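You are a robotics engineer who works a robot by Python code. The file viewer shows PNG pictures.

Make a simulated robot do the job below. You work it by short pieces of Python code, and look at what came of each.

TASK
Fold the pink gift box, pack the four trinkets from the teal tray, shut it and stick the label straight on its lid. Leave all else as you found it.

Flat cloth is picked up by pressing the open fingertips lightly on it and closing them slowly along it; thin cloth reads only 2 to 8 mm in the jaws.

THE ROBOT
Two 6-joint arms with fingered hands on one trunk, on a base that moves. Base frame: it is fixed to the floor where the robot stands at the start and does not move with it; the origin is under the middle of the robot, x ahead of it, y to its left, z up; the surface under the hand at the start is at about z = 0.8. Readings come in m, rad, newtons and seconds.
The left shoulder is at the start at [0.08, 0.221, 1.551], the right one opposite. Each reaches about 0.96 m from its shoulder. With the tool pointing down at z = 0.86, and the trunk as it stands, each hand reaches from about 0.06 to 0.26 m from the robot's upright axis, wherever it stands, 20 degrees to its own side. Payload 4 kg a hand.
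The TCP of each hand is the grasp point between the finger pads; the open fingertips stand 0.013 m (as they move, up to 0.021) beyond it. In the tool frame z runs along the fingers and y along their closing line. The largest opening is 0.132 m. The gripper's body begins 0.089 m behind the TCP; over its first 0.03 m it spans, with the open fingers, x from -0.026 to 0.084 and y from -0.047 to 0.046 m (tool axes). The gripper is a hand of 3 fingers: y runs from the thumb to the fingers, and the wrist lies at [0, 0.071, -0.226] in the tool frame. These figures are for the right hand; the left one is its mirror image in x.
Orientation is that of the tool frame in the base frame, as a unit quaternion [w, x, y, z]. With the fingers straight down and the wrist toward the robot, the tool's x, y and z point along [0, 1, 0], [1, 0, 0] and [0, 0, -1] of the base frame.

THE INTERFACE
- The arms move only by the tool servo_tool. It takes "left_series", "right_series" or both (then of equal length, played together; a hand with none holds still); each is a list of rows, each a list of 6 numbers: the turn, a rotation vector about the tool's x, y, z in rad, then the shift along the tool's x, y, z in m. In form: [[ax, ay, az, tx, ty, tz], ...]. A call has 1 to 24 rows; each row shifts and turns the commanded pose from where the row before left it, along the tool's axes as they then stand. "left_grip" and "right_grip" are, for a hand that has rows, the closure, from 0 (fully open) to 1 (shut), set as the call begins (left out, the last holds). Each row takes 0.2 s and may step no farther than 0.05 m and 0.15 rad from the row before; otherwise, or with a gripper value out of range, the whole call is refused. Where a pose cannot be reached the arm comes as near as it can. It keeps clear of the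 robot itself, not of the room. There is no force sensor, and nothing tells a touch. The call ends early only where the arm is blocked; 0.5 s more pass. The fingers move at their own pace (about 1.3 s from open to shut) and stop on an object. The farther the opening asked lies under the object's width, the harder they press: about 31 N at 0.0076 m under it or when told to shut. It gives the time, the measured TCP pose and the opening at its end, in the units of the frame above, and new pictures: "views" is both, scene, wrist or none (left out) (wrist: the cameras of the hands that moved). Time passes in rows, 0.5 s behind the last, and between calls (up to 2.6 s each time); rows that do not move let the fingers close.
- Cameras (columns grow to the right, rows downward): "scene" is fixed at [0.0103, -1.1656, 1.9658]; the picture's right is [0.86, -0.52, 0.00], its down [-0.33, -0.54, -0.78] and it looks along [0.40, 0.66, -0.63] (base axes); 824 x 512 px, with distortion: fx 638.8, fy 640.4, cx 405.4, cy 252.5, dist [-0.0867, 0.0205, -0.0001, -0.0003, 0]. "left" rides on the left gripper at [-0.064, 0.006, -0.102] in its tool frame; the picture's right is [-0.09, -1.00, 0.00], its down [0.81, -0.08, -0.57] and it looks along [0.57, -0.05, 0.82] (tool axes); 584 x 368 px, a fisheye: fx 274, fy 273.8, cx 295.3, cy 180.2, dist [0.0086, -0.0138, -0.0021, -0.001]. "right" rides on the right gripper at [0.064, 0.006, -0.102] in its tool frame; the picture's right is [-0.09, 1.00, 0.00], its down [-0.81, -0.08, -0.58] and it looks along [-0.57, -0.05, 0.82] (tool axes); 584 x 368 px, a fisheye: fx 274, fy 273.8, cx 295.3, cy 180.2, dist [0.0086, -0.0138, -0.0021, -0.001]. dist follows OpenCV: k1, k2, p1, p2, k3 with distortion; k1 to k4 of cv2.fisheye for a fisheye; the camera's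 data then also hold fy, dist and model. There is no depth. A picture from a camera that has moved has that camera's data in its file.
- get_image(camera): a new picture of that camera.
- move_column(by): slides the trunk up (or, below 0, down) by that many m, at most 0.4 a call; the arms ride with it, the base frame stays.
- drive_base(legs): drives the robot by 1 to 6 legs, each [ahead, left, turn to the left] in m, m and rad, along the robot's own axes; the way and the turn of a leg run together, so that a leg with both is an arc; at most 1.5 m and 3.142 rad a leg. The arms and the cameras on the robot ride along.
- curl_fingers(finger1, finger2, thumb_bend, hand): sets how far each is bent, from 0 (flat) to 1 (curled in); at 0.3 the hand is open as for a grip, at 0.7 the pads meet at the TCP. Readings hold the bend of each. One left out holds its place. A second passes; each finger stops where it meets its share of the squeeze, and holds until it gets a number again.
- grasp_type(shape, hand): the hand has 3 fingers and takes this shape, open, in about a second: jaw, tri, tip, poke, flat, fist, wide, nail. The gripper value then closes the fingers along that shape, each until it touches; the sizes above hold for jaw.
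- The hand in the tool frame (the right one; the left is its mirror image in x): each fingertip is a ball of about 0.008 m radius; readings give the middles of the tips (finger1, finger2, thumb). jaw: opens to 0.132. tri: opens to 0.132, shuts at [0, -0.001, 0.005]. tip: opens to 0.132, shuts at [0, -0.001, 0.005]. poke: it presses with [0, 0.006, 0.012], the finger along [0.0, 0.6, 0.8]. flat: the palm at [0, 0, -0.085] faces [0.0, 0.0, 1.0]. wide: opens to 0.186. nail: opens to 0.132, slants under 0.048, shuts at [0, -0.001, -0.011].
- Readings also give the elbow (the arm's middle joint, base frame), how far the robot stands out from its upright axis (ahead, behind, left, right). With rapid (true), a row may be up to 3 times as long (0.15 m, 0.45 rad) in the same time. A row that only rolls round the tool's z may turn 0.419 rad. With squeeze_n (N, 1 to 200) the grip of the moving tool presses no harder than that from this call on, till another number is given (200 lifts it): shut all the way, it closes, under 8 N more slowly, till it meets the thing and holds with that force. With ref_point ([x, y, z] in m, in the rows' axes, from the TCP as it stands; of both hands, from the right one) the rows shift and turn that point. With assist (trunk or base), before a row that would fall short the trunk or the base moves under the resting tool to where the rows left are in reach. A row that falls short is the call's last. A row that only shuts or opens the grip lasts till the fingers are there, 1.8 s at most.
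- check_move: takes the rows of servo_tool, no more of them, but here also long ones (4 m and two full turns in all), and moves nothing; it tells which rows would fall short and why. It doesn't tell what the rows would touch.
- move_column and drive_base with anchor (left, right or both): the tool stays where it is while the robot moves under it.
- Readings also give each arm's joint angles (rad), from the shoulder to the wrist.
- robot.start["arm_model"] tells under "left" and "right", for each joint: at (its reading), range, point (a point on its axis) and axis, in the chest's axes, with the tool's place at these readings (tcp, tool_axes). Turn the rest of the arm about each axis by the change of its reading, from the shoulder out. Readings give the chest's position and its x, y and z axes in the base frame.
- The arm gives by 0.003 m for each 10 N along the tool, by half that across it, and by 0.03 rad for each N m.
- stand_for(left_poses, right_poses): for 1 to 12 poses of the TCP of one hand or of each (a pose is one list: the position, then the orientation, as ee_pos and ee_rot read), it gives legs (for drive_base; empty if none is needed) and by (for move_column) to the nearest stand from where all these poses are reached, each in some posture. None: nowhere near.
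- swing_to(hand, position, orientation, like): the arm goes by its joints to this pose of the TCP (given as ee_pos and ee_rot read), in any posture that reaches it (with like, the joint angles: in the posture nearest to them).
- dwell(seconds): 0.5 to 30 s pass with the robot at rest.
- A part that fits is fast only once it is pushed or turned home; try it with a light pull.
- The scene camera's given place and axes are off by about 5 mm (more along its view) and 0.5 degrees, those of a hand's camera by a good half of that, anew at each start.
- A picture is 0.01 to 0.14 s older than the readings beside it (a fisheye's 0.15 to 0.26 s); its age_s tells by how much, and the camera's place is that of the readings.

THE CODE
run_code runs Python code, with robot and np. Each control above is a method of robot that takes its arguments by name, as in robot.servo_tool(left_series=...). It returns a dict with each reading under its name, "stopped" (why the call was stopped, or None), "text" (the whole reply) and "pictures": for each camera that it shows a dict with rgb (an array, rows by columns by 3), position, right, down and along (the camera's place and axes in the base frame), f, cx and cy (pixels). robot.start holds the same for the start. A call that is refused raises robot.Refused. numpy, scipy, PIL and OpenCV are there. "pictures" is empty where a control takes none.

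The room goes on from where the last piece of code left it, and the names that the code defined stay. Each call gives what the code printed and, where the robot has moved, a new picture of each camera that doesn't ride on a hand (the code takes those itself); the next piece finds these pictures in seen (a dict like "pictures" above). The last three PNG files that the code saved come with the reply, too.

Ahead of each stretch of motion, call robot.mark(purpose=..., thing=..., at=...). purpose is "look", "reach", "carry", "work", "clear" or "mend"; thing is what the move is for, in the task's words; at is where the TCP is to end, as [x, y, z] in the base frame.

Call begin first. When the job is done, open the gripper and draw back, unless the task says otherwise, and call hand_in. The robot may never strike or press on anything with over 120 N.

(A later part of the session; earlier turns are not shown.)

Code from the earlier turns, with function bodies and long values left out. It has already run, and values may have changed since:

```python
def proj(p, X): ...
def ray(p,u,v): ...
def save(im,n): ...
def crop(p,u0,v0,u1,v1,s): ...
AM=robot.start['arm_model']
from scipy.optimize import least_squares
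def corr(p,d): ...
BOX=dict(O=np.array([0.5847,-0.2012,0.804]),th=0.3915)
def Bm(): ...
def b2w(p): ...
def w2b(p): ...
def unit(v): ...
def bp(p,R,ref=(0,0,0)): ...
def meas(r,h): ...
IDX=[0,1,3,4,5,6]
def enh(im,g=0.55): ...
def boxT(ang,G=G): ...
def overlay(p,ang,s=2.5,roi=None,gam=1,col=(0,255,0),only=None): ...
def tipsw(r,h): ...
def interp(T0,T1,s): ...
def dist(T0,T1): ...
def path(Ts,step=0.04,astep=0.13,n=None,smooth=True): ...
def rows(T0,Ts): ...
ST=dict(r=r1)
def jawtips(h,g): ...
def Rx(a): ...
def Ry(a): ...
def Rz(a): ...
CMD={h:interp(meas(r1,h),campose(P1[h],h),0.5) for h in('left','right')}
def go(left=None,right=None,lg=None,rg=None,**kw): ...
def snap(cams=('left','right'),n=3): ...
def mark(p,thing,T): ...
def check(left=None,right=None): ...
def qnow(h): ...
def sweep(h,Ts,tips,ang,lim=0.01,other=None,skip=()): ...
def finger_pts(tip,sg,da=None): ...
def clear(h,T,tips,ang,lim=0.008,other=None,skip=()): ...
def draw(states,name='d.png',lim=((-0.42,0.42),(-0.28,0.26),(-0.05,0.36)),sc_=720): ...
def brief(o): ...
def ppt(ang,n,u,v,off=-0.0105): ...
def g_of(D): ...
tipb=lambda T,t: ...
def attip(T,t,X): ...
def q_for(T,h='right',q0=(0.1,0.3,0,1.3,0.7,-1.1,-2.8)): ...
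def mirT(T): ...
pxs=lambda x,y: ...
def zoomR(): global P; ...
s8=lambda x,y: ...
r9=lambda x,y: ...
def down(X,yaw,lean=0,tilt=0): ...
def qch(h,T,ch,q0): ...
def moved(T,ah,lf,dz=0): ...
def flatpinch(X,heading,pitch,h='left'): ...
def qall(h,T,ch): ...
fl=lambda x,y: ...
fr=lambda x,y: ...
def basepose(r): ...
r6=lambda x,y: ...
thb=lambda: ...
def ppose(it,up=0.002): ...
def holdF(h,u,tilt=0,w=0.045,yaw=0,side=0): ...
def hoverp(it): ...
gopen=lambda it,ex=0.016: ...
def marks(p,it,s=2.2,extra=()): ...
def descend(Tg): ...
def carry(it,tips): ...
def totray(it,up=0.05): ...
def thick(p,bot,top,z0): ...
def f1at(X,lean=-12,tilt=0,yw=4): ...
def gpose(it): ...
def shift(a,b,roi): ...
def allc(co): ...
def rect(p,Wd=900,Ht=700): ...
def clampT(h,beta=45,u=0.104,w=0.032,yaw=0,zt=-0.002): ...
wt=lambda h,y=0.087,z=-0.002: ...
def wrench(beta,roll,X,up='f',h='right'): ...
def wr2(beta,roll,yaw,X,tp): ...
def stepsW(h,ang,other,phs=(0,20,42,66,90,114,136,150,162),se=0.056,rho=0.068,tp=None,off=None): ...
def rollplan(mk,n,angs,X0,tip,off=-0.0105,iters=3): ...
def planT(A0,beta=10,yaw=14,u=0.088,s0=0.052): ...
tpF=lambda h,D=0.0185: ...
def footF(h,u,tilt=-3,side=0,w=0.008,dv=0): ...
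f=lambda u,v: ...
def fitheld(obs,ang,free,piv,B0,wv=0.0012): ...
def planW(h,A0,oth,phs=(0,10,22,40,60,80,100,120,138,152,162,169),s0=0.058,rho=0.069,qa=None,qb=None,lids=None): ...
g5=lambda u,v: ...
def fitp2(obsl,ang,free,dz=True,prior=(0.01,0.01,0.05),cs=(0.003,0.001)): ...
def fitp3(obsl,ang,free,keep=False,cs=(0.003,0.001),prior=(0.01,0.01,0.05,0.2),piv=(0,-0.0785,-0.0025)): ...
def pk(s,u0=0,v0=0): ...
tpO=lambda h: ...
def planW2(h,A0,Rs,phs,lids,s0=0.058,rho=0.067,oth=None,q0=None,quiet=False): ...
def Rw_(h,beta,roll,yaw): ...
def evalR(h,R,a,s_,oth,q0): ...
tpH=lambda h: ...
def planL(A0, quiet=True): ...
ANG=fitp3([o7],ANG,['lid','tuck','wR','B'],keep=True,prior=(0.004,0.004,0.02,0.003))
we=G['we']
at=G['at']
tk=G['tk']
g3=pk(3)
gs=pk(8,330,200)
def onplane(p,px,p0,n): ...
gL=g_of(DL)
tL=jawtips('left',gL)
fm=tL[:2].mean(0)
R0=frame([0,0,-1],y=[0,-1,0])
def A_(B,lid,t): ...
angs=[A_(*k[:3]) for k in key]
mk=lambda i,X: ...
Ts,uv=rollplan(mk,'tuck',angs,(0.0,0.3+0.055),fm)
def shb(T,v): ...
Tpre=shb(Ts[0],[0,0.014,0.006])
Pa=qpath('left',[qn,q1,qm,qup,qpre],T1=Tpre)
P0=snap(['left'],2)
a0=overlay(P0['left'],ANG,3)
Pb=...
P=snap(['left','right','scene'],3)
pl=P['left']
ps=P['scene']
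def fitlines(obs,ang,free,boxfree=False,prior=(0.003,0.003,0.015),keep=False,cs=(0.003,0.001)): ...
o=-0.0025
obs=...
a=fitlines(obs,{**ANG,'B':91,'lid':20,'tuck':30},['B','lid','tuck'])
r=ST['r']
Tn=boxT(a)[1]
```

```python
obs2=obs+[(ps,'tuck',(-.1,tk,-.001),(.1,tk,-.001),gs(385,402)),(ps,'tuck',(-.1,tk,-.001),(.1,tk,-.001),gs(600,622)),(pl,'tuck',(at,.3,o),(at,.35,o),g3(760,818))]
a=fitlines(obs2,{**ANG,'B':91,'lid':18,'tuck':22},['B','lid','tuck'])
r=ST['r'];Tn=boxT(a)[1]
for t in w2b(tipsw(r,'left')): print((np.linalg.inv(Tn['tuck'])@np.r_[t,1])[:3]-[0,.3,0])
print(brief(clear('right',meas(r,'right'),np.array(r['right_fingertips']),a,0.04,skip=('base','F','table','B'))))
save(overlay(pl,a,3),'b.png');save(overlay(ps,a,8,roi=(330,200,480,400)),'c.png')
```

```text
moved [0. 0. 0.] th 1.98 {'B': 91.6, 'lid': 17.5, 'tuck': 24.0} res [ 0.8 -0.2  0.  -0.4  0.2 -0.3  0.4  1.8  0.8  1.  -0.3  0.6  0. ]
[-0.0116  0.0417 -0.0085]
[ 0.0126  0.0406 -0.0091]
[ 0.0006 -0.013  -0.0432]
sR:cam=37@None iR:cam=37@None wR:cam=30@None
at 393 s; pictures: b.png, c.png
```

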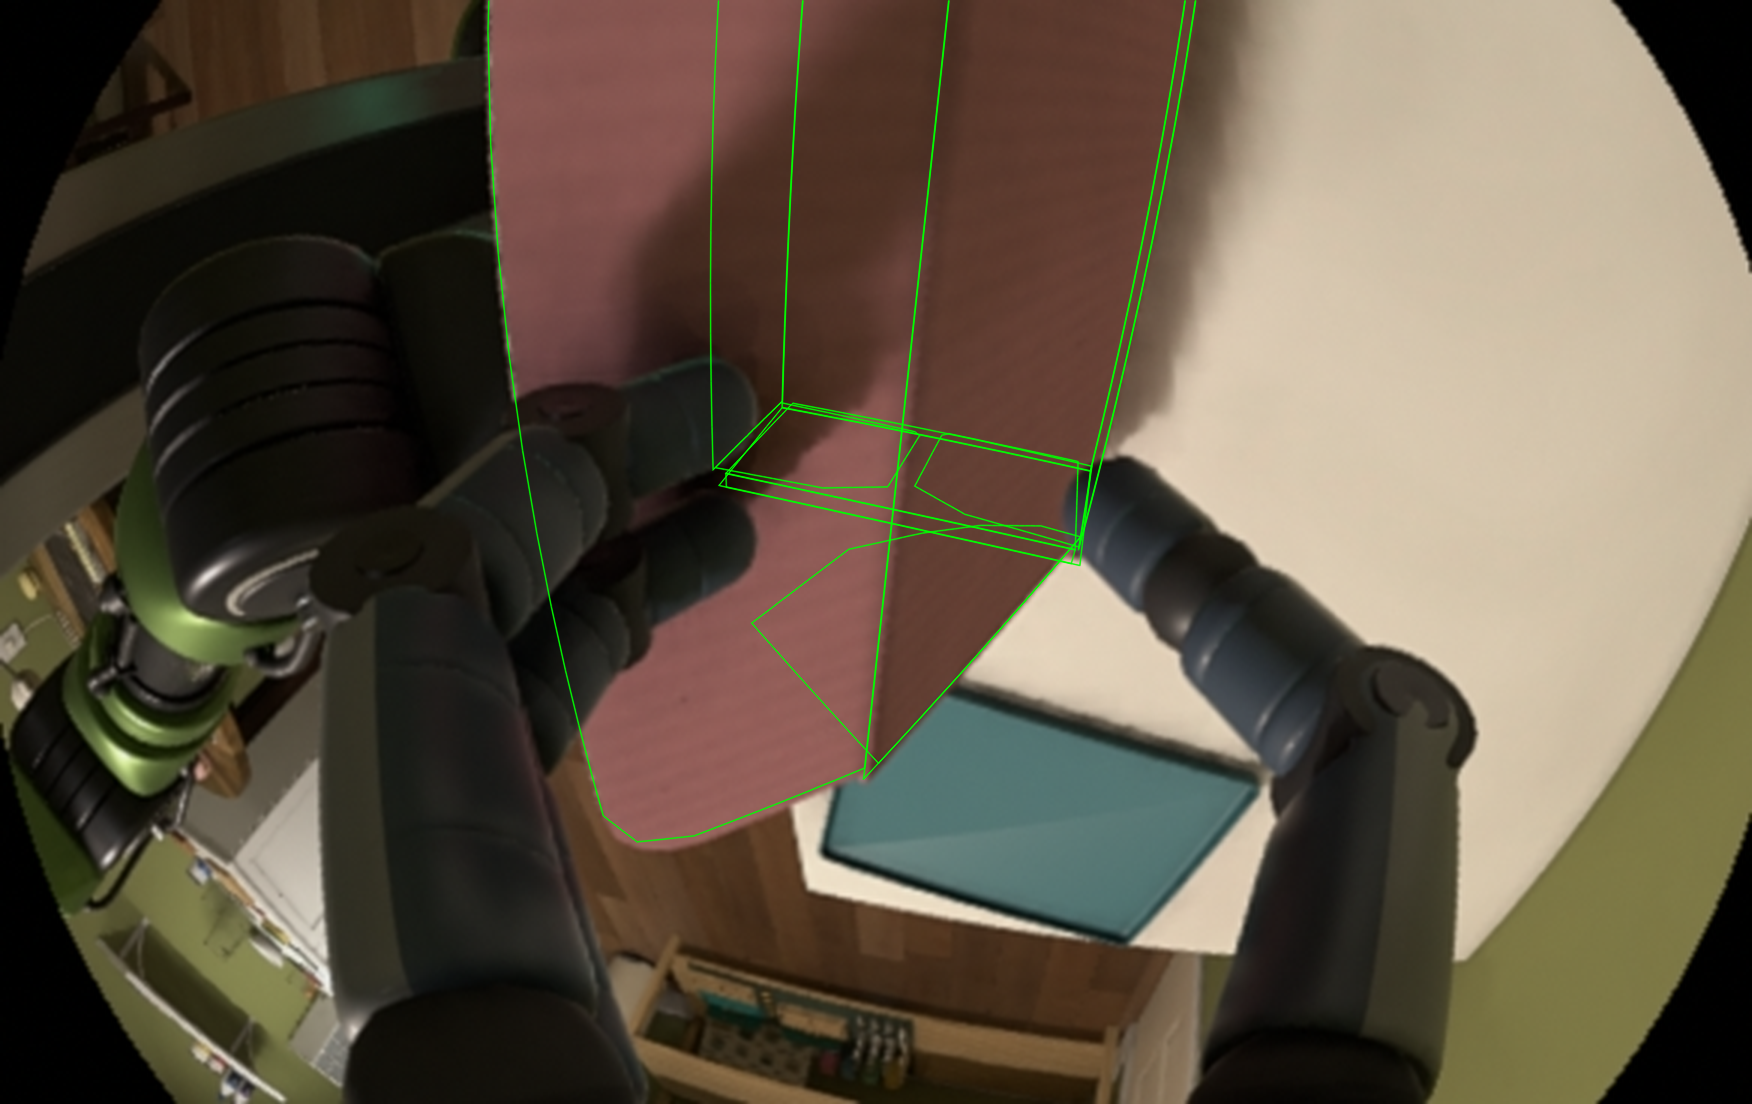

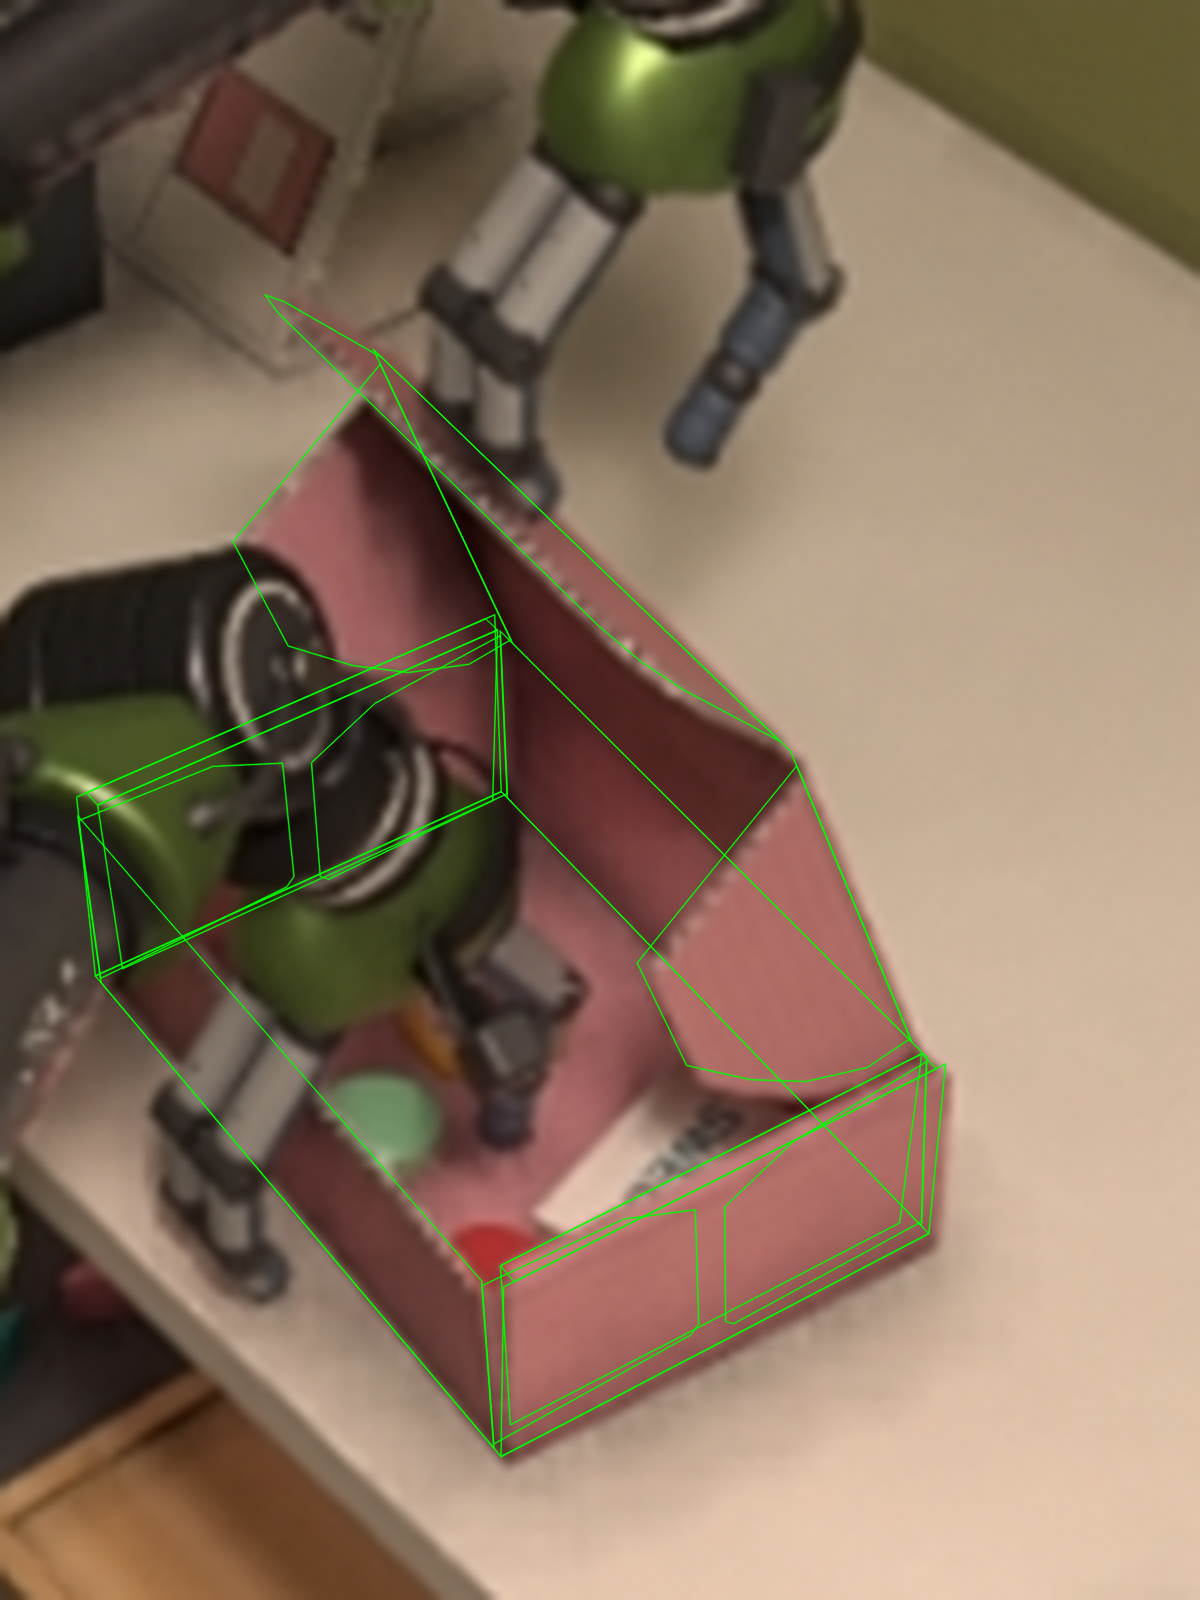

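```python
ANG.update(B=91.3,lid=17.8,tuck=24.)
r=ST['r'];TR=meas(r,'right');tR=np.array(r['right_fingertips']);print((tR*1000).round(1))
qR=np.array(qnow('right'))[IDX];rgR=np.array(AM['right']['range'])[IDX];print(rgR.round(2))
def leftpose(t,s,lid=17.8,lam=-15): return bp(ppt(A_(91.3,lid,t),'tuck',0,.3+s),Rx(lam)@R0,fm)
import itertools
res=[]
for D_,lam,yaw,tilt,hh in itertools.product((0.094,0.02),(45,55,65,75,85),(0,20,40),(0,20,40),(0.06,0.075,0.09)):
    tp=tR if D_>0.09 else jawtips('right',g_of(D_))
    R=Rz(yaw)@Rx(lam)@Ry(tilt)@R0
    X=ppt(A_(91.3,17.8,24),'lid',0.01,.1515+hh,0.008)
    n_=boxT(ANG)[1]['lid'][:3,2]
    k=int(np.argmin([(R@t)@n_ for t in tp]))
    T=bp(X,R,tp[k]);q,e=q_for(T,'right',qR)
    if e>1e-3 or (q<rgR[:,0]+0.05).any() or (q>rgR[:,1]-0.05).any(): continue
    m={}
    for t in(24,50,75):
        for kk,v in clear('right',T,tp,A_(91.3,17.8,t),0.03,other=('left',leftpose(t,0.048),tL)).items():
            if kk.startswith('lid:') and (kk.endswith('tip') or kk.endswith('_2')): continue
            m[kk]=min(m.get(kk,99),v)
    mn=min(m.values()) if m else 30
    res.append((mn,round(np.degrees(dist(T,TR)[1])),D_,lam,yaw,tilt,hh,k,q.round(2).tolist(),brief(m)))
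print(len(res))
for x in sorted([x for x in res if x[0]>=6],key=lambda x:x[1])[:30]: print(x)
```

```text
[[ 12.   46.4   5.3]
 [-12.1  47.2   4.9]
 [  0.1 -48.    4.8]]
[[-1.87  1.87]
 [-1.15  2.16]
 [ 0.03  2.57]
 [-2.86  2.86]
 [-2.01  2.01]
 [-3.    3.  ]]
226
(9, 57, 0.094, 55, 0, 0, 0.06, 2, [-0.77, -0.01, 1.35, -1.9, -0.93, -1.18], 'F:f1_0=9@None lid:th_1=11@None tuck:palm=16@None hand:palm=24@None')
(8, 57, 0.094, 55, 0, 0, 0.075, 2, [-0.79, -0.03, 1.42, -1.87, -0.93, -1.24], 'F:f2_1=11@None lid:th_1=11@None tuck:palm=8@None hand:th_0=13@None')
(9, 60, 0.094, 55, 0, 20, 0.06, 2, [-0.58, -0.12, 1.45, -2.32, -0.57, -0.61], 'F:f2_0=9@None lid:th_1=10@None wR:cam=19@None tuck:palm=16@None')
(7, 60, 0.094, 55, 0, 20, 0.075, 2, [-0.59, -0.15, 1.52, -2.25, -0.55, -0.68], 'F:f2_1=11@None lid:th_1=10@None tuck:palm=7@None wR:cam=19@None hand:th_0=22@None')
(8, 60, 0.094, 55, 20, 0, 0.06, 2, [-0.55, -0.14, 1.49, -2.42, -0.45, -0.72], 'F:f2_0=11@None lid:th_1=10@None wR:cam=8@None tuck:palm=12@None hand:palm=29@None')
(7, 67, 0.094, 65, 0, 0, 0.06, 2, [-0.78, 0.05, 1.15, -2.17, -1.09, -0.93], 'F:f1_0=7@None lid:th_1=16@None')
(10, 67, 0.094, 65, 0, 0, 0.075, 2, [-0.79, 0.02, 1.23, -2.14, -1.07, -0.98], 'F:f2_0=10@None lid:th_1=16@None tuck:th_0=25@None hand:th_0=23@None')
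(9, 67, 0.094, 65, 0, 0, 0.09, 2, [-0.8, -0.01, 1.3, -2.11, -1.05, -1.03], 'F:f2_1=14@None lid:th_1=16@None tuck:th_1=11@None hand:th_0=9@None')
(8, 69, 0.094, 65, 0, 20, 0.06, 2, [-0.58, -0.07, 1.26, -2.6, -0.8, -0.38], 'F:f2_0=8@None lid:th_1=15@None eFR:cam=26@None oR:cam=22@None sR:cam=22@None iR:cam=22@None wR:cam=24@None')
(10, 69, 0.094, 65, 0, 20, 0.075, 2, [-0.59, -0.1, 1.34, -2.56, -0.77, -0.42], 'F:f2_0=10@None lid:th_1=15@None wR:cam=24@None tuck:palm=26@None hand:th_0=30@None')
(13, 69, 0.094, 65, 0, 20, 0.09, 2, [-0.6, -0.13, 1.41, -2.53, -0.74, -0.47], 'F:f2_1=14@None lid:th_1=15@None tuck:th_1=13@None wR:cam=24@None hand:th_0=16@None')
(9, 69, 0.094, 65, 20, 0, 0.06, 2, [-0.55, -0.09, 1.3, -2.71, -0.72, -0.43], 'F:f2_0=9@None lid:th_1=15@None wR:cam=17@None')
(12, 69, 0.094, 65, 20, 0, 0.075, 2, [-0.56, -0.12, 1.37, -2.67, -0.69, -0.47], 'F:f2_0=12@None lid:th_1=15@None wR:cam=17@None tuck:palm=23@None hand:th_0=27@None')
(11, 69, 0.094, 65, 20, 0, 0.09, 2, [-0.57, -0.15, 1.44, -2.63, -0.65, -0.52], 'F:f2_0=16@None lid:th_1=15@None tuck:th_1=11@None wR:cam=17@None hand:th_0=14@None')
(6, 74, 0.094, 65, 20, 20, 0.09, 2, [-0.31, -0.15, 1.43, -0.37, 0.65, -2.64], 'F:f2_0=22@None lid:th_1=10@None tuck:palm=6@None wR:palm=9@None hand:th_1=23@None')
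(7, 76, 0.094, 65, 0, 40, 0.06, 2, [-0.33, -0.06, 1.19, -0.16, 0.82, -2.7], 'F:palm=8@None lid:th_1=11@None eFR:palm=15@None oR:cam=10@None sR:cam=10@None iR:palm=12@None wR:palm=7@None')
(7, 76, 0.094, 65, 0, 40, 0.075, 2, [-0.34, -0.09, 1.28, -0.16, 0.77, -2.7], 'F:f2_0=16@None lid:th_1=11@None eFR:palm=27@None oR:cam=22@None sR:cam=22@None iR:palm=23@None wR:palm=7@None tuck:palm=27@None')
(9, 76, 0.094, 65, 0, 40, 0.09, 2, [-0.34, -0.13, 1.35, -0.16, 0.73, -2.7], 'F:f2_0=18@None lid:th_1=11@None tuck:palm=15@None wR:palm=9@None hand:th_2=25@None')
(6, 77, 0.094, 75, 0, 0, 0.075, 2, [-0.77, 0.11, 0.97, -2.35, -1.28, -0.77], 'F:palm=6@None lid:th_1=21@None')
(12, 77, 0.094, 75, 0, 0, 0.09, 2, [-0.78, 0.07, 1.06, -2.33, -1.24, -0.82], 'F:f2_0=12@None lid:th_1=21@None tuck:th_1=20@None hand:th_1=17@None')
(11, 77, 0.02, 75, 0, 0, 0.06, 2, [-0.74, 0.09, 1.06, -2.35, -1.2, -0.81], 'F:palm=28@None lid:th_1=11@None tuck:palm=19@None hand:th_0=25@None')
(10, 77, 0.02, 75, 0, 0, 0.075, 2, [-0.75, 0.06, 1.15, -2.33, -1.17, -0.86], 'lid:th_1=11@None tuck:palm=10@None hand:th_0=11@None')
(13, 79, 0.094, 75, 0, 20, 0.09, 2, [-0.59, -0.05, 1.19, -2.73, -0.99, -0.33], 'F:f2_0=13@None lid:th_1=19@None wR:cam=26@None tuck:th_1=21@None hand:th_1=22@None')
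(14, 79, 0.094, 75, 20, 0, 0.09, 2, [-0.56, -0.07, 1.22, -2.8, -0.94, -0.36], 'F:f2_0=14@None lid:th_1=19@None wR:cam=22@None tuck:th_1=20@None hand:th_1=21@None')
(9, 84, 0.094, 75, 20, 20, 0.075, 2, [-0.3, -0.03, 1.12, -0.27, 0.99, -2.78], 'F:palm=9@None lid:th_1=14@None eFR:cuff=12@None oR:cuff=10@None sR:palm=9@None iR:palm=9@None wR:palm=9@None')
(9, 84, 0.094, 75, 20, 20, 0.09, 2, [-0.3, -0.07, 1.21, -0.28, 0.94, -2.77], 'F:palm=20@None lid:th_1=14@None eFR:palm=26@None oR:cuff=24@None sR:palm=21@None iR:palm=21@None wR:palm=9@None tuck:th_1=21@None hand:th_2=26@None')
(12, 85, 0.094, 75, 0, 40, 0.09, 2, [-0.33, -0.05, 1.15, -0.18, 1.0, -2.78], 'F:palm=15@None lid:th_1=15@None eFR:cuff=19@None oR:cuff=18@None sR:palm=19@None iR:palm=19@None wR:palm=12@None tuck:th_1=24@None hand:th_2=26@None')
(7, 85, 0.094, 75, 40, 0, 0.075, 2, [-0.27, -0.03, 1.14, -0.36, 0.99, -2.8], 'F:palm=12@None lid:th_1=14@None eFR:palm=13@None oR:cuff=11@None sR:palm=9@None iR:palm=9@None wR:palm=7@None')
(7, 85, 0.094, 75, 40, 0, 0.09, 2, [-0.28, -0.07, 1.23, -0.37, 0.94, -2.78], 'F:palm=23@None lid:th_1=14@None eFR:f1_0=25@None oR:palm=25@None sR:f1_0=22@None iR:f1_0=22@None wR:palm=7@None tuck:th_1=20@None hand:th_2=25@None')
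(7, 87, 0.02, 85, 0, 0, 0.06, 2, [-0.73, 0.21, 0.75, -2.51, -1.47, -0.64], 'F:palm=7@None lid:th_1=16@None')
at 393 s; pictures: none, as the robot has not moved
```

```python
aB=A_(91.3,18.0,24);Tn=boxT(aB)[1];Mw=Tn['wR']
E0=(Mw@np.r_[we,.25,-.00125,1])[:3];ed=Mw[:3,1];en=Mw[:3,0];print(E0.round(4),ed.round(2),en.round(2))
res=[]
thp=finger_pts(tR[2],-1);print(np.round(thp,4))
for lam,yaw,tilt in itertools.product((0,10,20,30),(-20,-10,0,10,20),(35,45,55,65)):
    R=Rz(yaw)@Rx(lam)@Ry(tilt)@R0
    ax=R@unit(thp[3]-thp[2]);nn=unit(np.cross(ax,ed));nn*=np.sign(nn@en)
    cpt=thp[3]+unit(thp[2]-thp[3])*0.012
    T=bp(E0+nn*0.009,R,cpt);q,e=q_for(T,'right',qR)
    if e>1e-3 or (q<rgR[:,0]+0.05).any() or (q>rgR[:,1]-0.05).any(): continue
    m={}
    for t in(24,50,80):
        for kk,v in clear('right',T,tR,A_(91.3,18,t),0.03,other=('left',leftpose(t,0.048),tL)).items():
            if kk.startswith('wR:th') and (kk.endswith('tip') or kk.endswith('_2')): continue
            m[kk]=min(m.get(kk,99),v)
    res.append((round(np.degrees(np.arccos(nn@en))),round(np.degrees(np.arcsin(abs(ax[0])))),round(np.degrees(dist(T,TR)[1])),lam,yaw,tilt,q.round(2).tolist(),brief(m)))
for x in sorted([x for x in res if x[0]<=15],key=lambda x:x[2])[:40]: print(x)
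```

```text
[ 0.1106 -0.0186  0.1455] [ 0.   -0.33  0.94] [ 0.04 -0.94 -0.33]
[[ 0.0001 -0.031  -0.094 ]
 [ 0.0001 -0.0581 -0.0532]
 [ 0.0001 -0.0544 -0.0204]
 [ 0.0001 -0.048   0.0048]]
(13, 33, 41, 20, -10, 35, [-0.25, -0.41, 2.02, -0.08, -0.38, -2.44], 'F:f1_tip=29@None wR:th_1=6@None')
(4, 31, 44, 20, -20, 35, [-0.42, -0.4, 2.01, -0.74, -0.53, -1.72], 'F:f1_tip=26@None wR:th_1=5@None')
(2, 31, 46, 30, -10, 35, [-0.31, -0.43, 1.94, -0.73, -0.16, -1.86], 'F:f1_tip=14@None eFR:f1_tip=19@None oR:f1_tip=25@None sR:f1_tip=24@None iR:f1_tip=24@None wR:th_1=6@None')
(11, 27, 48, 30, -20, 35, [-0.5, -0.41, 1.92, -1.28, -0.48, -1.26], 'F:f1_tip=11@None eFR:f1_tip=27@None sR:f1_tip=30@None iR:f1_tip=30@None wR:th_1=5@None')
(15, 47, 50, 0, -20, 45, [-0.17, -0.35, 2.06, 0.11, -0.68, -2.27], 'wR:th_1=10@None')
(8, 43, 50, 10, -20, 45, [-0.24, -0.4, 2.02, -0.1, -0.46, -2.16], 'wR:th_1=9@None')
(1, 40, 51, 20, -20, 45, [-0.31, -0.43, 1.96, -0.59, -0.26, -1.77], 'F:f1_tip=25@None wR:th_1=8@None')
(2, 41, 53, 30, -10, 45, [-0.16, -0.43, 1.87, -1.47, 0.15, -1.03], 'F:f1_tip=14@None eFR:f1_tip=20@None oR:f1_tip=26@None sR:f1_tip=25@None iR:f1_tip=25@None wR:th_1=8@None')
(12, 37, 54, 30, -20, 45, [-0.36, -0.44, 1.87, -1.65, -0.23, -0.8], 'F:f1_tip=10@None eFR:f1_2=29@None wR:th_1=7@None')
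(3, 53, 58, 10, -20, 55, [-0.15, -0.42, 1.95, 0.47, -0.29, -2.62], 'wR:th_1=11@None')
(8, 56, 59, 0, -20, 55, [-0.1, -0.38, 2.0, 0.44, -0.52, -2.48], 'wR:th_1=12@None')
(1, 50, 61, 30, -10, 55, [-0.03, -0.4, 1.77, -1.18, 0.41, -1.23], 'F:f1_tip=13@None eFR:f1_2=22@None oR:f1_2=27@None sR:f1_2=26@None iR:f1_2=26@None wR:th_1=10@None')
(11, 46, 62, 30, -20, 55, [-0.23, -0.43, 1.79, -0.04, 0.18, -2.31], 'F:f1_tip=10@None eFR:f1_2=30@None wR:th_1=10@None')
(4, 62, 67, 20, -10, 65, [0.08, -0.35, 1.74, -1.38, 0.59, -0.82], 'F:f1_tip=28@None wR:th_1=13@None')
(2, 65, 68, 0, -20, 65, [-0.03, -0.39, 1.9, 0.94, -0.42, -2.87], 'wR:th_1=13@None')
(5, 59, 68, 20, -20, 65, [-0.09, -0.41, 1.77, -1.0, 0.28, -1.15], 'F:f1_tip=24@None wR:th_1=12@None')
(10, 56, 70, 30, -20, 65, [-0.11, -0.4, 1.68, -0.56, 0.42, -1.71], 'F:f1_tip=9@None wR:th_1=12@None')
(1, 60, 70, 30, -10, 65, [0.07, -0.34, 1.65, -1.08, 0.66, -1.23], 'F:f1_tip=14@None eFR:f1_2=23@None oR:f1_2=28@None sR:f1_2=27@None iR:f1_2=27@None wR:th_1=12@None')
at 393 s; pictures: none, as the robot has not moved
```

```python
res=[]
for lam,yaw,tilt,vv in itertools.product((-20,-10,0,10,20,30,40),(-40,-30,-20,-10,0,10,20),(35,45,55,65,75),(.25,)):
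    E0=(Mw@np.r_[we,vv,-.00125,1])[:3]
    R=Rz(yaw)@Rx(lam)@Ry(tilt)@R0
    ax=R@unit(thp[3]-thp[2]);nn=unit(np.cross(ax,ed));nn*=np.sign(nn@en)
    cpt=thp[3]+unit(thp[2]-thp[3])*0.012
    T=bp(E0+nn*0.009,R,cpt);q,e=q_for(T,'right',qR)
    if e>1e-3 or q[1]<-0.325 or abs(ax[0])<0.55: continue
    m={}
    for t in(24,50,80):
        for kk,v in clear('right',T,tR,A_(91.3,18,t),0.03,other=('left',leftpose(t,0.048),tL)).items():
            if kk.startswith('wR:th') and (kk.endswith('tip') or kk.endswith('_2')): continue
            m[kk]=min(m.get(kk,99),v)
    res.append((round(np.degrees(np.arccos(nn@en))),round(np.degrees(np.arcsin(abs(ax[0])))),round(np.degrees(dist(T,TR)[1])),lam,yaw,tilt,q.round(2).tolist(),brief(m)))
for x in sorted([x for x in res if x[0]<=32],key=lambda x:x[2])[:40]: print(x)
print(r['right_elbow'],r['chest position'],r['trunk travel left (down, up)'])
for lam,yaw,tilt in((10,-20,45),(0,-20,45),(0,-20,55)):
    R=Rz(yaw)@Rx(lam)@Ry(tilt)@R0;ax=R@unit(thp[3]-thp[2]);nn=unit(np.cross(ax,ed));nn*=np.sign(nn@en);T=bp(E0+nn*0.009,R,cpt)
    print(robot.check_move(right_series=rows(CMD['right'],[shb(CMD['right'],[0,-0.02,0.1]),T]))['text'])
```

```text
(32, 36, 37, 0, -10, 35, [-0.15, -0.27, 2.08, 0.18, -0.89, -2.55], 'wR:th_1=9@None')
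(32, 34, 37, 10, 0, 35, [-0.07, -0.32, 2.04, 0.48, -0.74, -2.99], 'wR:th_1=8@None')
(24, 37, 41, 0, -20, 35, [-0.26, -0.3, 2.09, -0.11, -0.87, -2.18], 'wR:th_1=8@None')
(28, 34, 43, 20, 10, 35, [0.04, -0.32, 1.96, 0.94, -0.72, -3.57], 'wR:th_1=8@None')
(30, 41, 44, -10, -20, 35, [-0.18, -0.22, 2.09, 0.05, -1.08, -2.25], 'wR:th_1=10@None')
(32, 43, 45, 0, 0, 45, [0.05, -0.24, 1.98, 0.69, -0.94, -2.98], 'wR:th_1=11@None')
(25, 43, 46, 10, 0, 45, [0.04, -0.31, 1.96, 0.84, -0.74, -3.22], 'wR:th_1=10@None')
(16, 37, 47, 0, -30, 35, [-0.38, -0.29, 2.09, -0.39, -0.94, -1.83], 'wR:th_1=7@None')
(23, 46, 47, 0, -10, 45, [-0.05, -0.31, 2.03, 0.46, -0.78, -2.7], 'wR:th_1=11@None')
(28, 48, 48, -10, -10, 45, [-0.02, -0.23, 2.02, 0.45, -1.0, -2.59], 'wR:th_1=12@None')
(21, 42, 50, -10, -30, 35, [-0.28, -0.23, 2.1, -0.16, -1.09, -1.95], 'wR:th_1=9@None tuck:knob=29@None')
(32, 49, 51, -20, -10, 45, [0.01, -0.14, 1.99, 0.47, -1.21, -2.5], 'wR:th_1=13@None')
(25, 43, 51, 20, 10, 45, [0.14, -0.28, 1.86, 1.21, -0.85, -3.71], 'wR:th_1=10@None')
(20, 50, 52, -10, -20, 45, [-0.11, -0.28, 2.06, 0.23, -0.9, -2.29], 'wR:th_1=11@None')
(24, 36, 53, 30, 20, 35, [0.15, -0.28, 1.84, 1.33, -0.88, -4.06], 'F:f1_tip=25@None eFR:f1_tip=26@None oR:f1_tip=22@None sR:f1_tip=24@None iR:f1_tip=29@None wR:th_1=8@None')
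(25, 47, 54, -20, -30, 35, [-0.19, -0.16, 2.07, 0.02, -1.25, -2.02], 'wR:th_1=11@None tuck:knob=26@None')
(8, 36, 54, 0, -40, 35, [-0.48, -0.26, 2.06, -0.6, -1.08, -1.54], 'wR:th_1=6@None')
(26, 53, 55, 0, 0, 55, [0.13, -0.24, 1.9, 0.95, -0.93, -3.12], 'wR:th_1=13@None')
(23, 53, 56, -20, -20, 45, [-0.05, -0.2, 2.04, 0.31, -1.11, -2.27], 'wR:th_1=12@None')
(29, 53, 56, -10, 0, 55, [0.13, -0.18, 1.9, 0.83, -1.08, -2.9], 'wR:th_1=13@None')
(17, 56, 56, 0, -10, 55, [0.04, -0.32, 1.96, 0.79, -0.71, -2.9], 'wR:th_1=12@None')
(21, 53, 56, 10, 0, 55, [0.13, -0.29, 1.87, 1.15, -0.8, -3.41], 'wR:th_1=12@None')
(13, 42, 57, -10, -40, 35, [-0.37, -0.23, 2.09, -0.35, -1.16, -1.67], 'wR:th_1=8@None tuck:knob=25@None')
(29, 49, 57, 10, 10, 55, [0.2, -0.2, 1.79, 1.21, -1.03, -3.51], 'wR:th_1=13@None')
(16, 44, 57, 30, 10, 45, [0.14, -0.31, 1.79, 1.49, -0.8, -4.07], 'F:f1_tip=17@None eFR:f1_tip=17@None oR:f1_tip=17@None sR:f1_tip=20@None iR:f1_tip=23@None wR:th_1=10@None')
(32, 53, 58, -20, 0, 55, [0.13, -0.11, 1.88, 0.75, -1.24, -2.72], 'wR:th_1=14@None')
(11, 51, 58, -10, -30, 45, [-0.23, -0.31, 2.08, -0.06, -0.87, -1.92], 'wR:th_1=10@None')
(21, 57, 58, -10, -10, 55, [0.06, -0.26, 1.97, 0.69, -0.9, -2.7], 'wR:th_1=13@None')
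(15, 53, 58, 20, 0, 55, [0.13, -0.32, 1.81, 1.42, -0.72, -3.77], 'F:f1_tip=29@None wR:th_1=12@None')
(23, 51, 60, 20, 10, 55, [0.21, -0.23, 1.74, 1.41, -0.98, -3.8], 'wR:th_1=12@None')
(11, 39, 60, 40, 20, 35, [0.16, -0.3, 1.74, 1.63, -0.87, -4.41], 'F:f1_tip=15@None eFR:f1_tip=15@None oR:f1_tip=11@None sR:f1_tip=14@None iR:f1_tip=19@None wR:th_1=8@None')
(16, 48, 61, -20, -40, 35, [-0.27, -0.18, 2.09, -0.14, -1.26, -1.77], 'tuck:knob=24@None wR:th_1=10@None')
(23, 59, 61, -20, -10, 55, [0.08, -0.19, 1.95, 0.65, -1.09, -2.54], 'wR:th_1=14@None')
(24, 44, 61, 30, 20, 45, [0.22, -0.21, 1.71, 1.47, -1.05, -4.08], 'F:f1_tip=24@None eFR:f1_tip=24@None oR:f1_tip=20@None sR:f1_tip=23@None iR:f1_tip=28@None wR:th_1=11@None')
(14, 56, 62, -20, -30, 45, [-0.14, -0.24, 2.08, 0.12, -1.05, -1.98], 'wR:th_1=12@None')
(6, 46, 63, 40, 10, 45, [0.15, -0.31, 1.69, -1.35, 0.82, -1.3], 'F:f1_tip=5@None eFR:f1_tip=5@None oR:f1_tip=5@None sR:f1_tip=10@None iR:f1_tip=11@None wR:th_1=10@None')
(2, 49, 64, -10, -40, 45, [-0.35, -0.31, 2.09, -0.35, -0.93, -1.55], 'wR:th_1=10@None')
(32, 47, 64, 20, 20, 55, [0.26, -0.12, 1.64, 1.41, -1.2, -3.82], 'wR:th_1=13@None')
(14, 63, 65, -20, -20, 55, [-0.0, -0.26, 2.01, 0.48, -0.95, -2.3], 'wR:th_1=13@None')
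(23, 61, 65, -10, 0, 65, [0.19, -0.19, 1.81, 1.05, -1.04, -2.99], 'wR:th_1=14@None')
[0.1999, -0.4563, 1.0948] [0.0313, -0.2972, 1.4628] [-0.715, 0.125]
every row is in reach
right fingertips at the last pose, as now bent (base frame): [[0.464, -0.291, 0.916], [0.465, -0.273, 0.933], [0.552, -0.311, 0.941]]
every row is in reach
right fingertips at the last pose, as now bent (base frame): [[0.46, -0.29, 0.933], [0.464, -0.274, 0.95], [0.551, -0.312, 0.942]]
every row is in reach
right fingertips at the last pose, as now bent (base frame): [[0.46, -0.286, 0.933], [0.464, -0.273, 0.953], [0.552, -0.31, 0.943]]
at 393 s; pictures: scene
```

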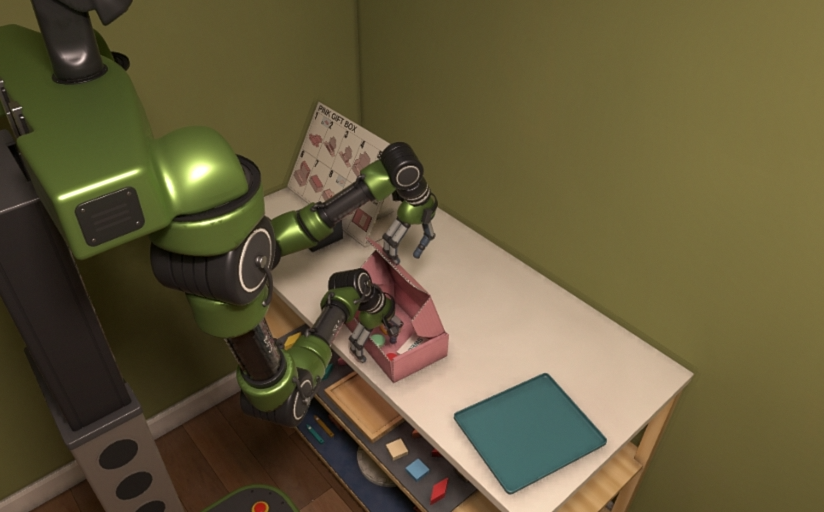

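```python
RB=Rz(-22)@Rx(-5)@Ry(50)@R0
ax=RB@unit(thp[3]-thp[2]);nn=unit(np.cross(ax,ed));nn*=np.sign(nn@en);print('normal',nn.round(2),'axis',ax.round(2))
E0=(Mw@np.r_[we,.25,-.00125,1])[:3];cpt=thp[3]+unit(thp[2]-thp[3])*0.012
TB=bp(E0+nn*0.011,RB,cpt);print(q_for(TB,'right',qR)[0].round(2))
W0=CMD['right'];W1=shb(W0,[0.002,-0.004,0.045])
W2=attip(interp(W0,TB,0.2),tR[2],[0.035,-0.035,0.092]);W3=attip(interp(W0,TB,0.65),tR[2],[0.075,-0.056,0.128]);W4=shb(TB,nn*0.012)
PR=path([W0,W1,W2,W3,W4],step=0.03,astep=0.12)+[interp(W4,TB,.6),TB]
TLs=shb(leftpose(24,0.053,18.0,-16),[0,0.001,-0.0025]);print(w2b(CMD['left'][:3,3]),w2b(TLs[:3,3]))
q=qR
for i,T in enumerate(PR):
    q,e=q_for(T,'right',q);print(i,tipb(T,tR[2]).round(3),q.round(2),brief(clear('right',T,tR,aB,0.02,other=('left',TLs,tL))))
PLs=[interp(CMD['left'],TLs,.5),TLs]
PR2=[W0]+PR
check(left=PLs+[TLs]*(len(PR2)-2),right=PR2)
draw([(aB,[('left',TLs,tL),('right',TB,tR)]),(A_(91.3,18,80),[('left',leftpose(80,.045,18,-16),tL),('right',TB,tR)])],lim=((-0.2,0.42),(-0.28,0.2),(-0.05,0.5)),sc_=1000)
```

```text
normal [ 0.24 -0.92 -0.32] axis [-0.8  0.  -0.6]
[-0.13 -0.35  2.05  0.22 -0.69 -2.26]
[-0.      0.0373  0.2433] [0.     0.0305 0.2537]
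0 [ 0.02  -0.013  0.025] [-0.59  0.09  1.55 -0.42 -1.11 -2.4 ] base:th_tip=17@None table:th_tip=19@None
1 [ 0.024 -0.019  0.055] [-0.58  0.05  1.68 -0.39 -1.17 -2.41] clear
2 [ 0.032 -0.031  0.084] [-0.55 -0.02  1.83 -0.34 -1.2  -2.38] clear
3 [ 0.041 -0.04   0.101] [-0.52 -0.09  1.93 -0.29 -1.17 -2.33] clear
4 [ 0.051 -0.047  0.114] [-0.47 -0.16  2.01 -0.24 -1.12 -2.29] clear
5 [ 0.063 -0.053  0.123] [-0.42 -0.23  2.07 -0.17 -1.05 -2.25] clear
6 [ 0.074 -0.056  0.128] [-0.36 -0.29  2.1  -0.1  -0.95 -2.22] wR:th_1=18@None
7 [ 0.085 -0.055  0.13 ] [-0.29 -0.34  2.11 -0.02 -0.85 -2.21] wR:th_1=17@None
8 [ 0.096 -0.049  0.131] [-0.21 -0.37  2.09  0.09 -0.75 -2.22] wR:th_1=17@None
9 [ 0.106 -0.04   0.131] [-0.13 -0.38  2.06  0.23 -0.67 -2.27] wR:th_2=14@None
10 [ 0.105 -0.033  0.133] [-0.13 -0.36  2.05  0.22 -0.68 -2.26] wR:th_2=7@None
11 [ 0.104 -0.029  0.135] [-0.13 -0.35  2.05  0.22 -0.69 -2.26] wR:th_2=2@None
every row is in reach
left fingertips at the last pose, as now bent (base frame): [[0.571, -0.195, 1.065], [0.572, -0.218, 1.065], [0.634, -0.205, 1.049]]
right fingertips at the last pose, as now bent (base frame): [[0.458, -0.285, 0.941], [0.464, -0.271, 0.959], [0.55, -0.311, 0.942]]
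at 393 s; pictures: scene, d.png
```

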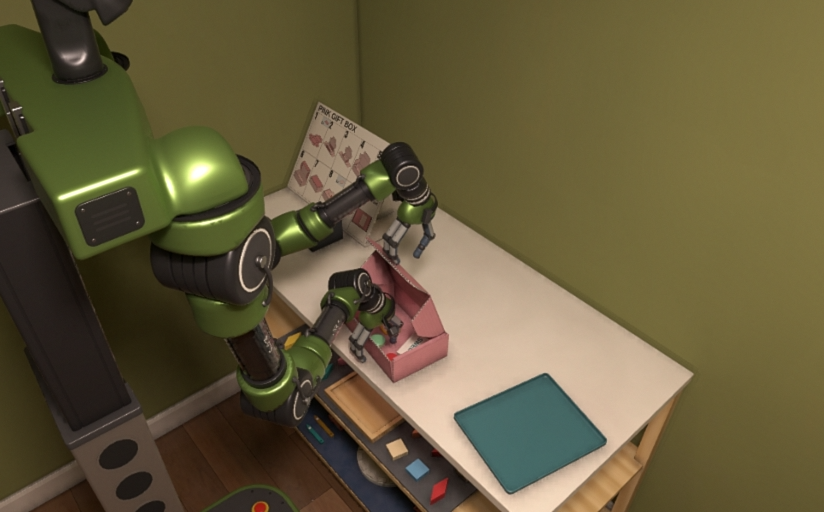

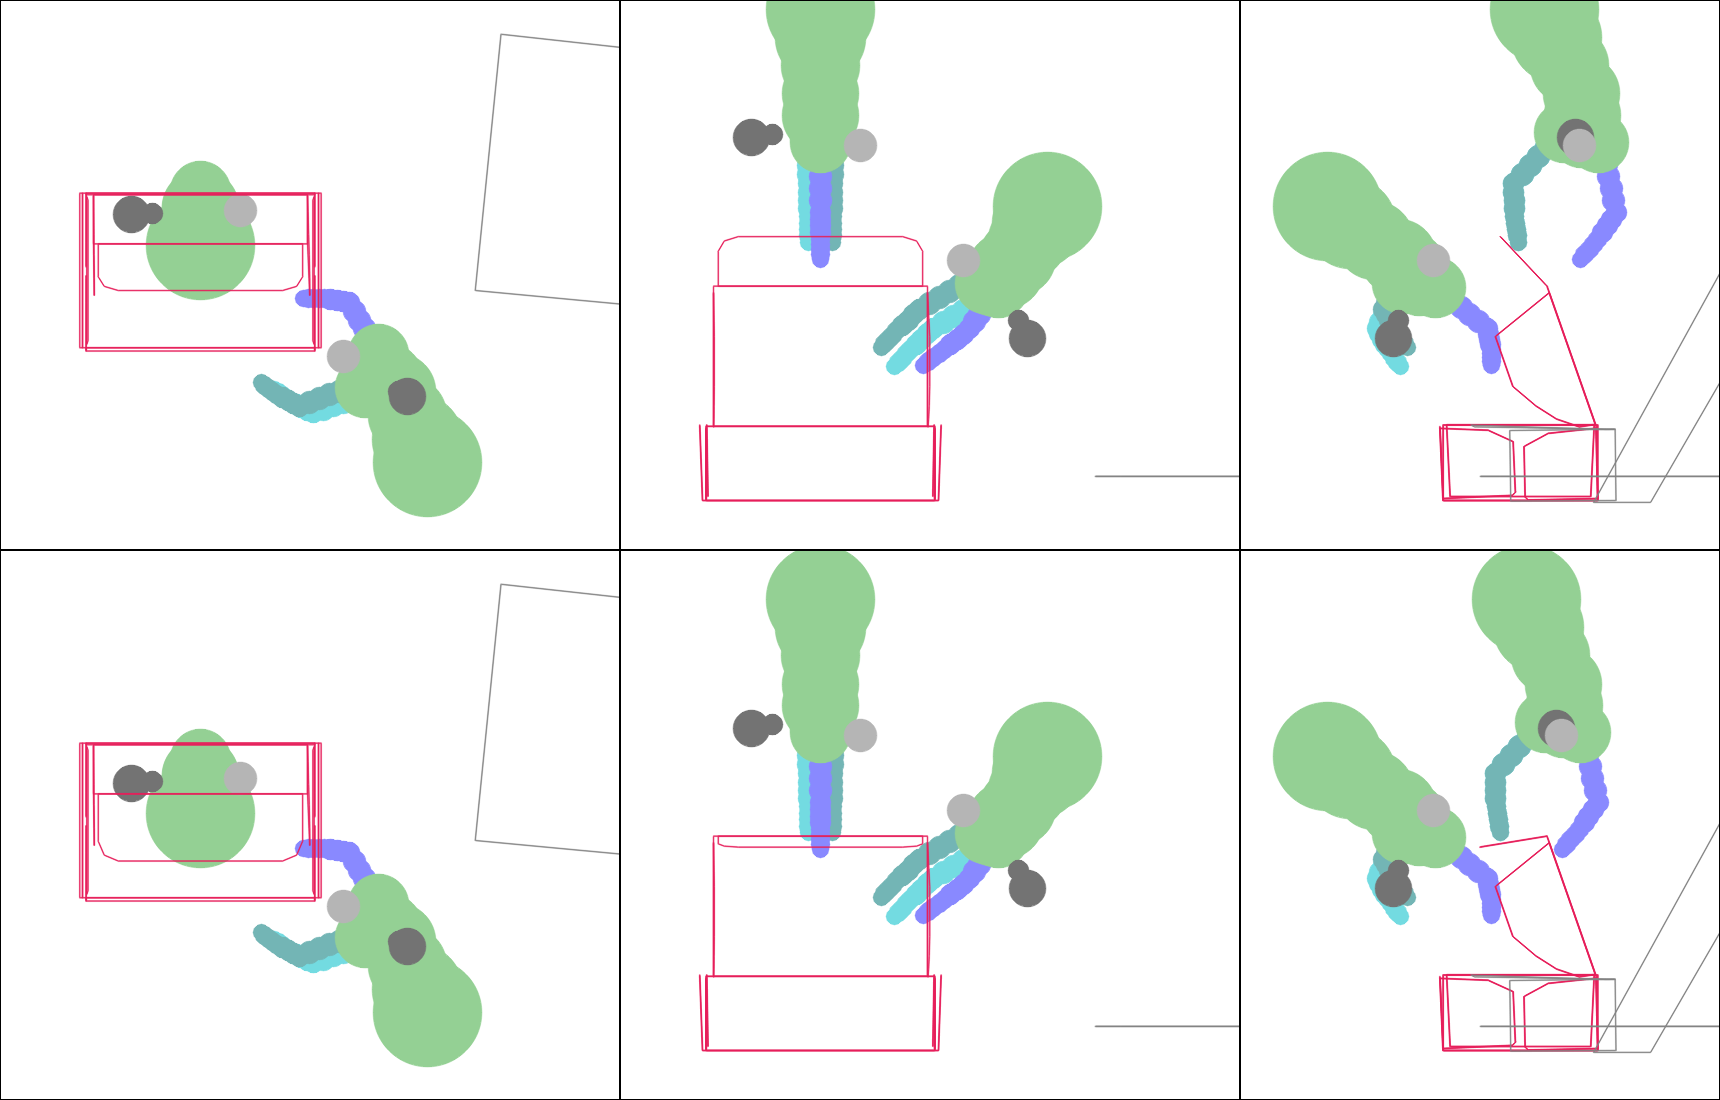

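```python
RB=Rz(-22)@Rx(-10)@Ry(48)@R0
ax=RB@unit(thp[3]-thp[2]);nn=unit(np.cross(ax,ed));nn*=np.sign(nn@en);print('normal',nn.round(2),'axis',ax.round(2))
cpt=thp[3]+unit(thp[2]-thp[3])*0.017
TB=bp(E0+nn*0.012,RB,cpt)
W2=attip(interp(W0,TB,0.2),tR[2],[0.035,-0.035,0.092]);W3=attip(interp(W0,TB,0.65),tR[2],[0.075,-0.053,0.124]);W4=shb(TB,nn*0.010)
PR=path([W0,W1,W2,W3,W4],step=0.03,astep=0.12)+[interp(W4,TB,.6),TB]
q=qR;qs=[]
for T in PR: q,e=q_for(T,'right',q);qs.append(q)
print(np.min(qs,0).round(2),brief(sweep('right',PR[:-2],tR,aB,0.02,other=('left',TLs,tL))))
PR2=[W0]+PR
mark('reach','lid of the pink gift box',TB)
go(left=PLs,right=PR2)
P=snap(['left','right','scene'],3)
save(overlay(P['left'],aB,3),'a.png');save(overlay(P['scene'],aB,8,roi=(330,200,480,400)),'c.png');save(overlay(P['right'],aB,3),'b.png')
```

```text
normal [ 0.3  -0.9  -0.32] axis [-0.8  -0.06 -0.6 ]
[-0.59 -0.34  1.55 -0.42 -1.22 -2.41] base:th_tip=17@0 table:th_tip=19@0 wR:th_1=12@6
left t 396.6 tcp [0.0007 0.0286 0.2567] err mm [ 0.7 -1.9  3. ] deg [ 0.1 -0.5 -0.1] gap 0.0473 q [-0.39  0.52  1.6  -0.11 -1.7  -2.89] 
   tips tool [[-11.8, 31.4, 3.9], [12.2, 30.3, 4.9], [0.1, -33.2, 4.2]] box [[-11.2, -2.6, 261.4], [12.8, -1.9, 260.4], [0.9, 59.4, 243.6]]
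right t 396.6 tcp [ 0.0853 -0.0756  0.1421] err mm [-1.  -0.6 -1.1] deg [-0.2  0.3  0.1] gap 0.0781 q [-0.12 -0.3   2.03  0.22 -0.85 -2.22] 
   tips tool [[12.0, 46.4, 5.3], [-12.1, 47.2, 4.9], [0.9, -47.9, 5.0]] box [[71.2, -121.5, 138.1], [57.5, -113.4, 156.1], [99.7, -31.3, 129.6]]
at 397 s; pictures: scene, a.png, c.png, b.png
```

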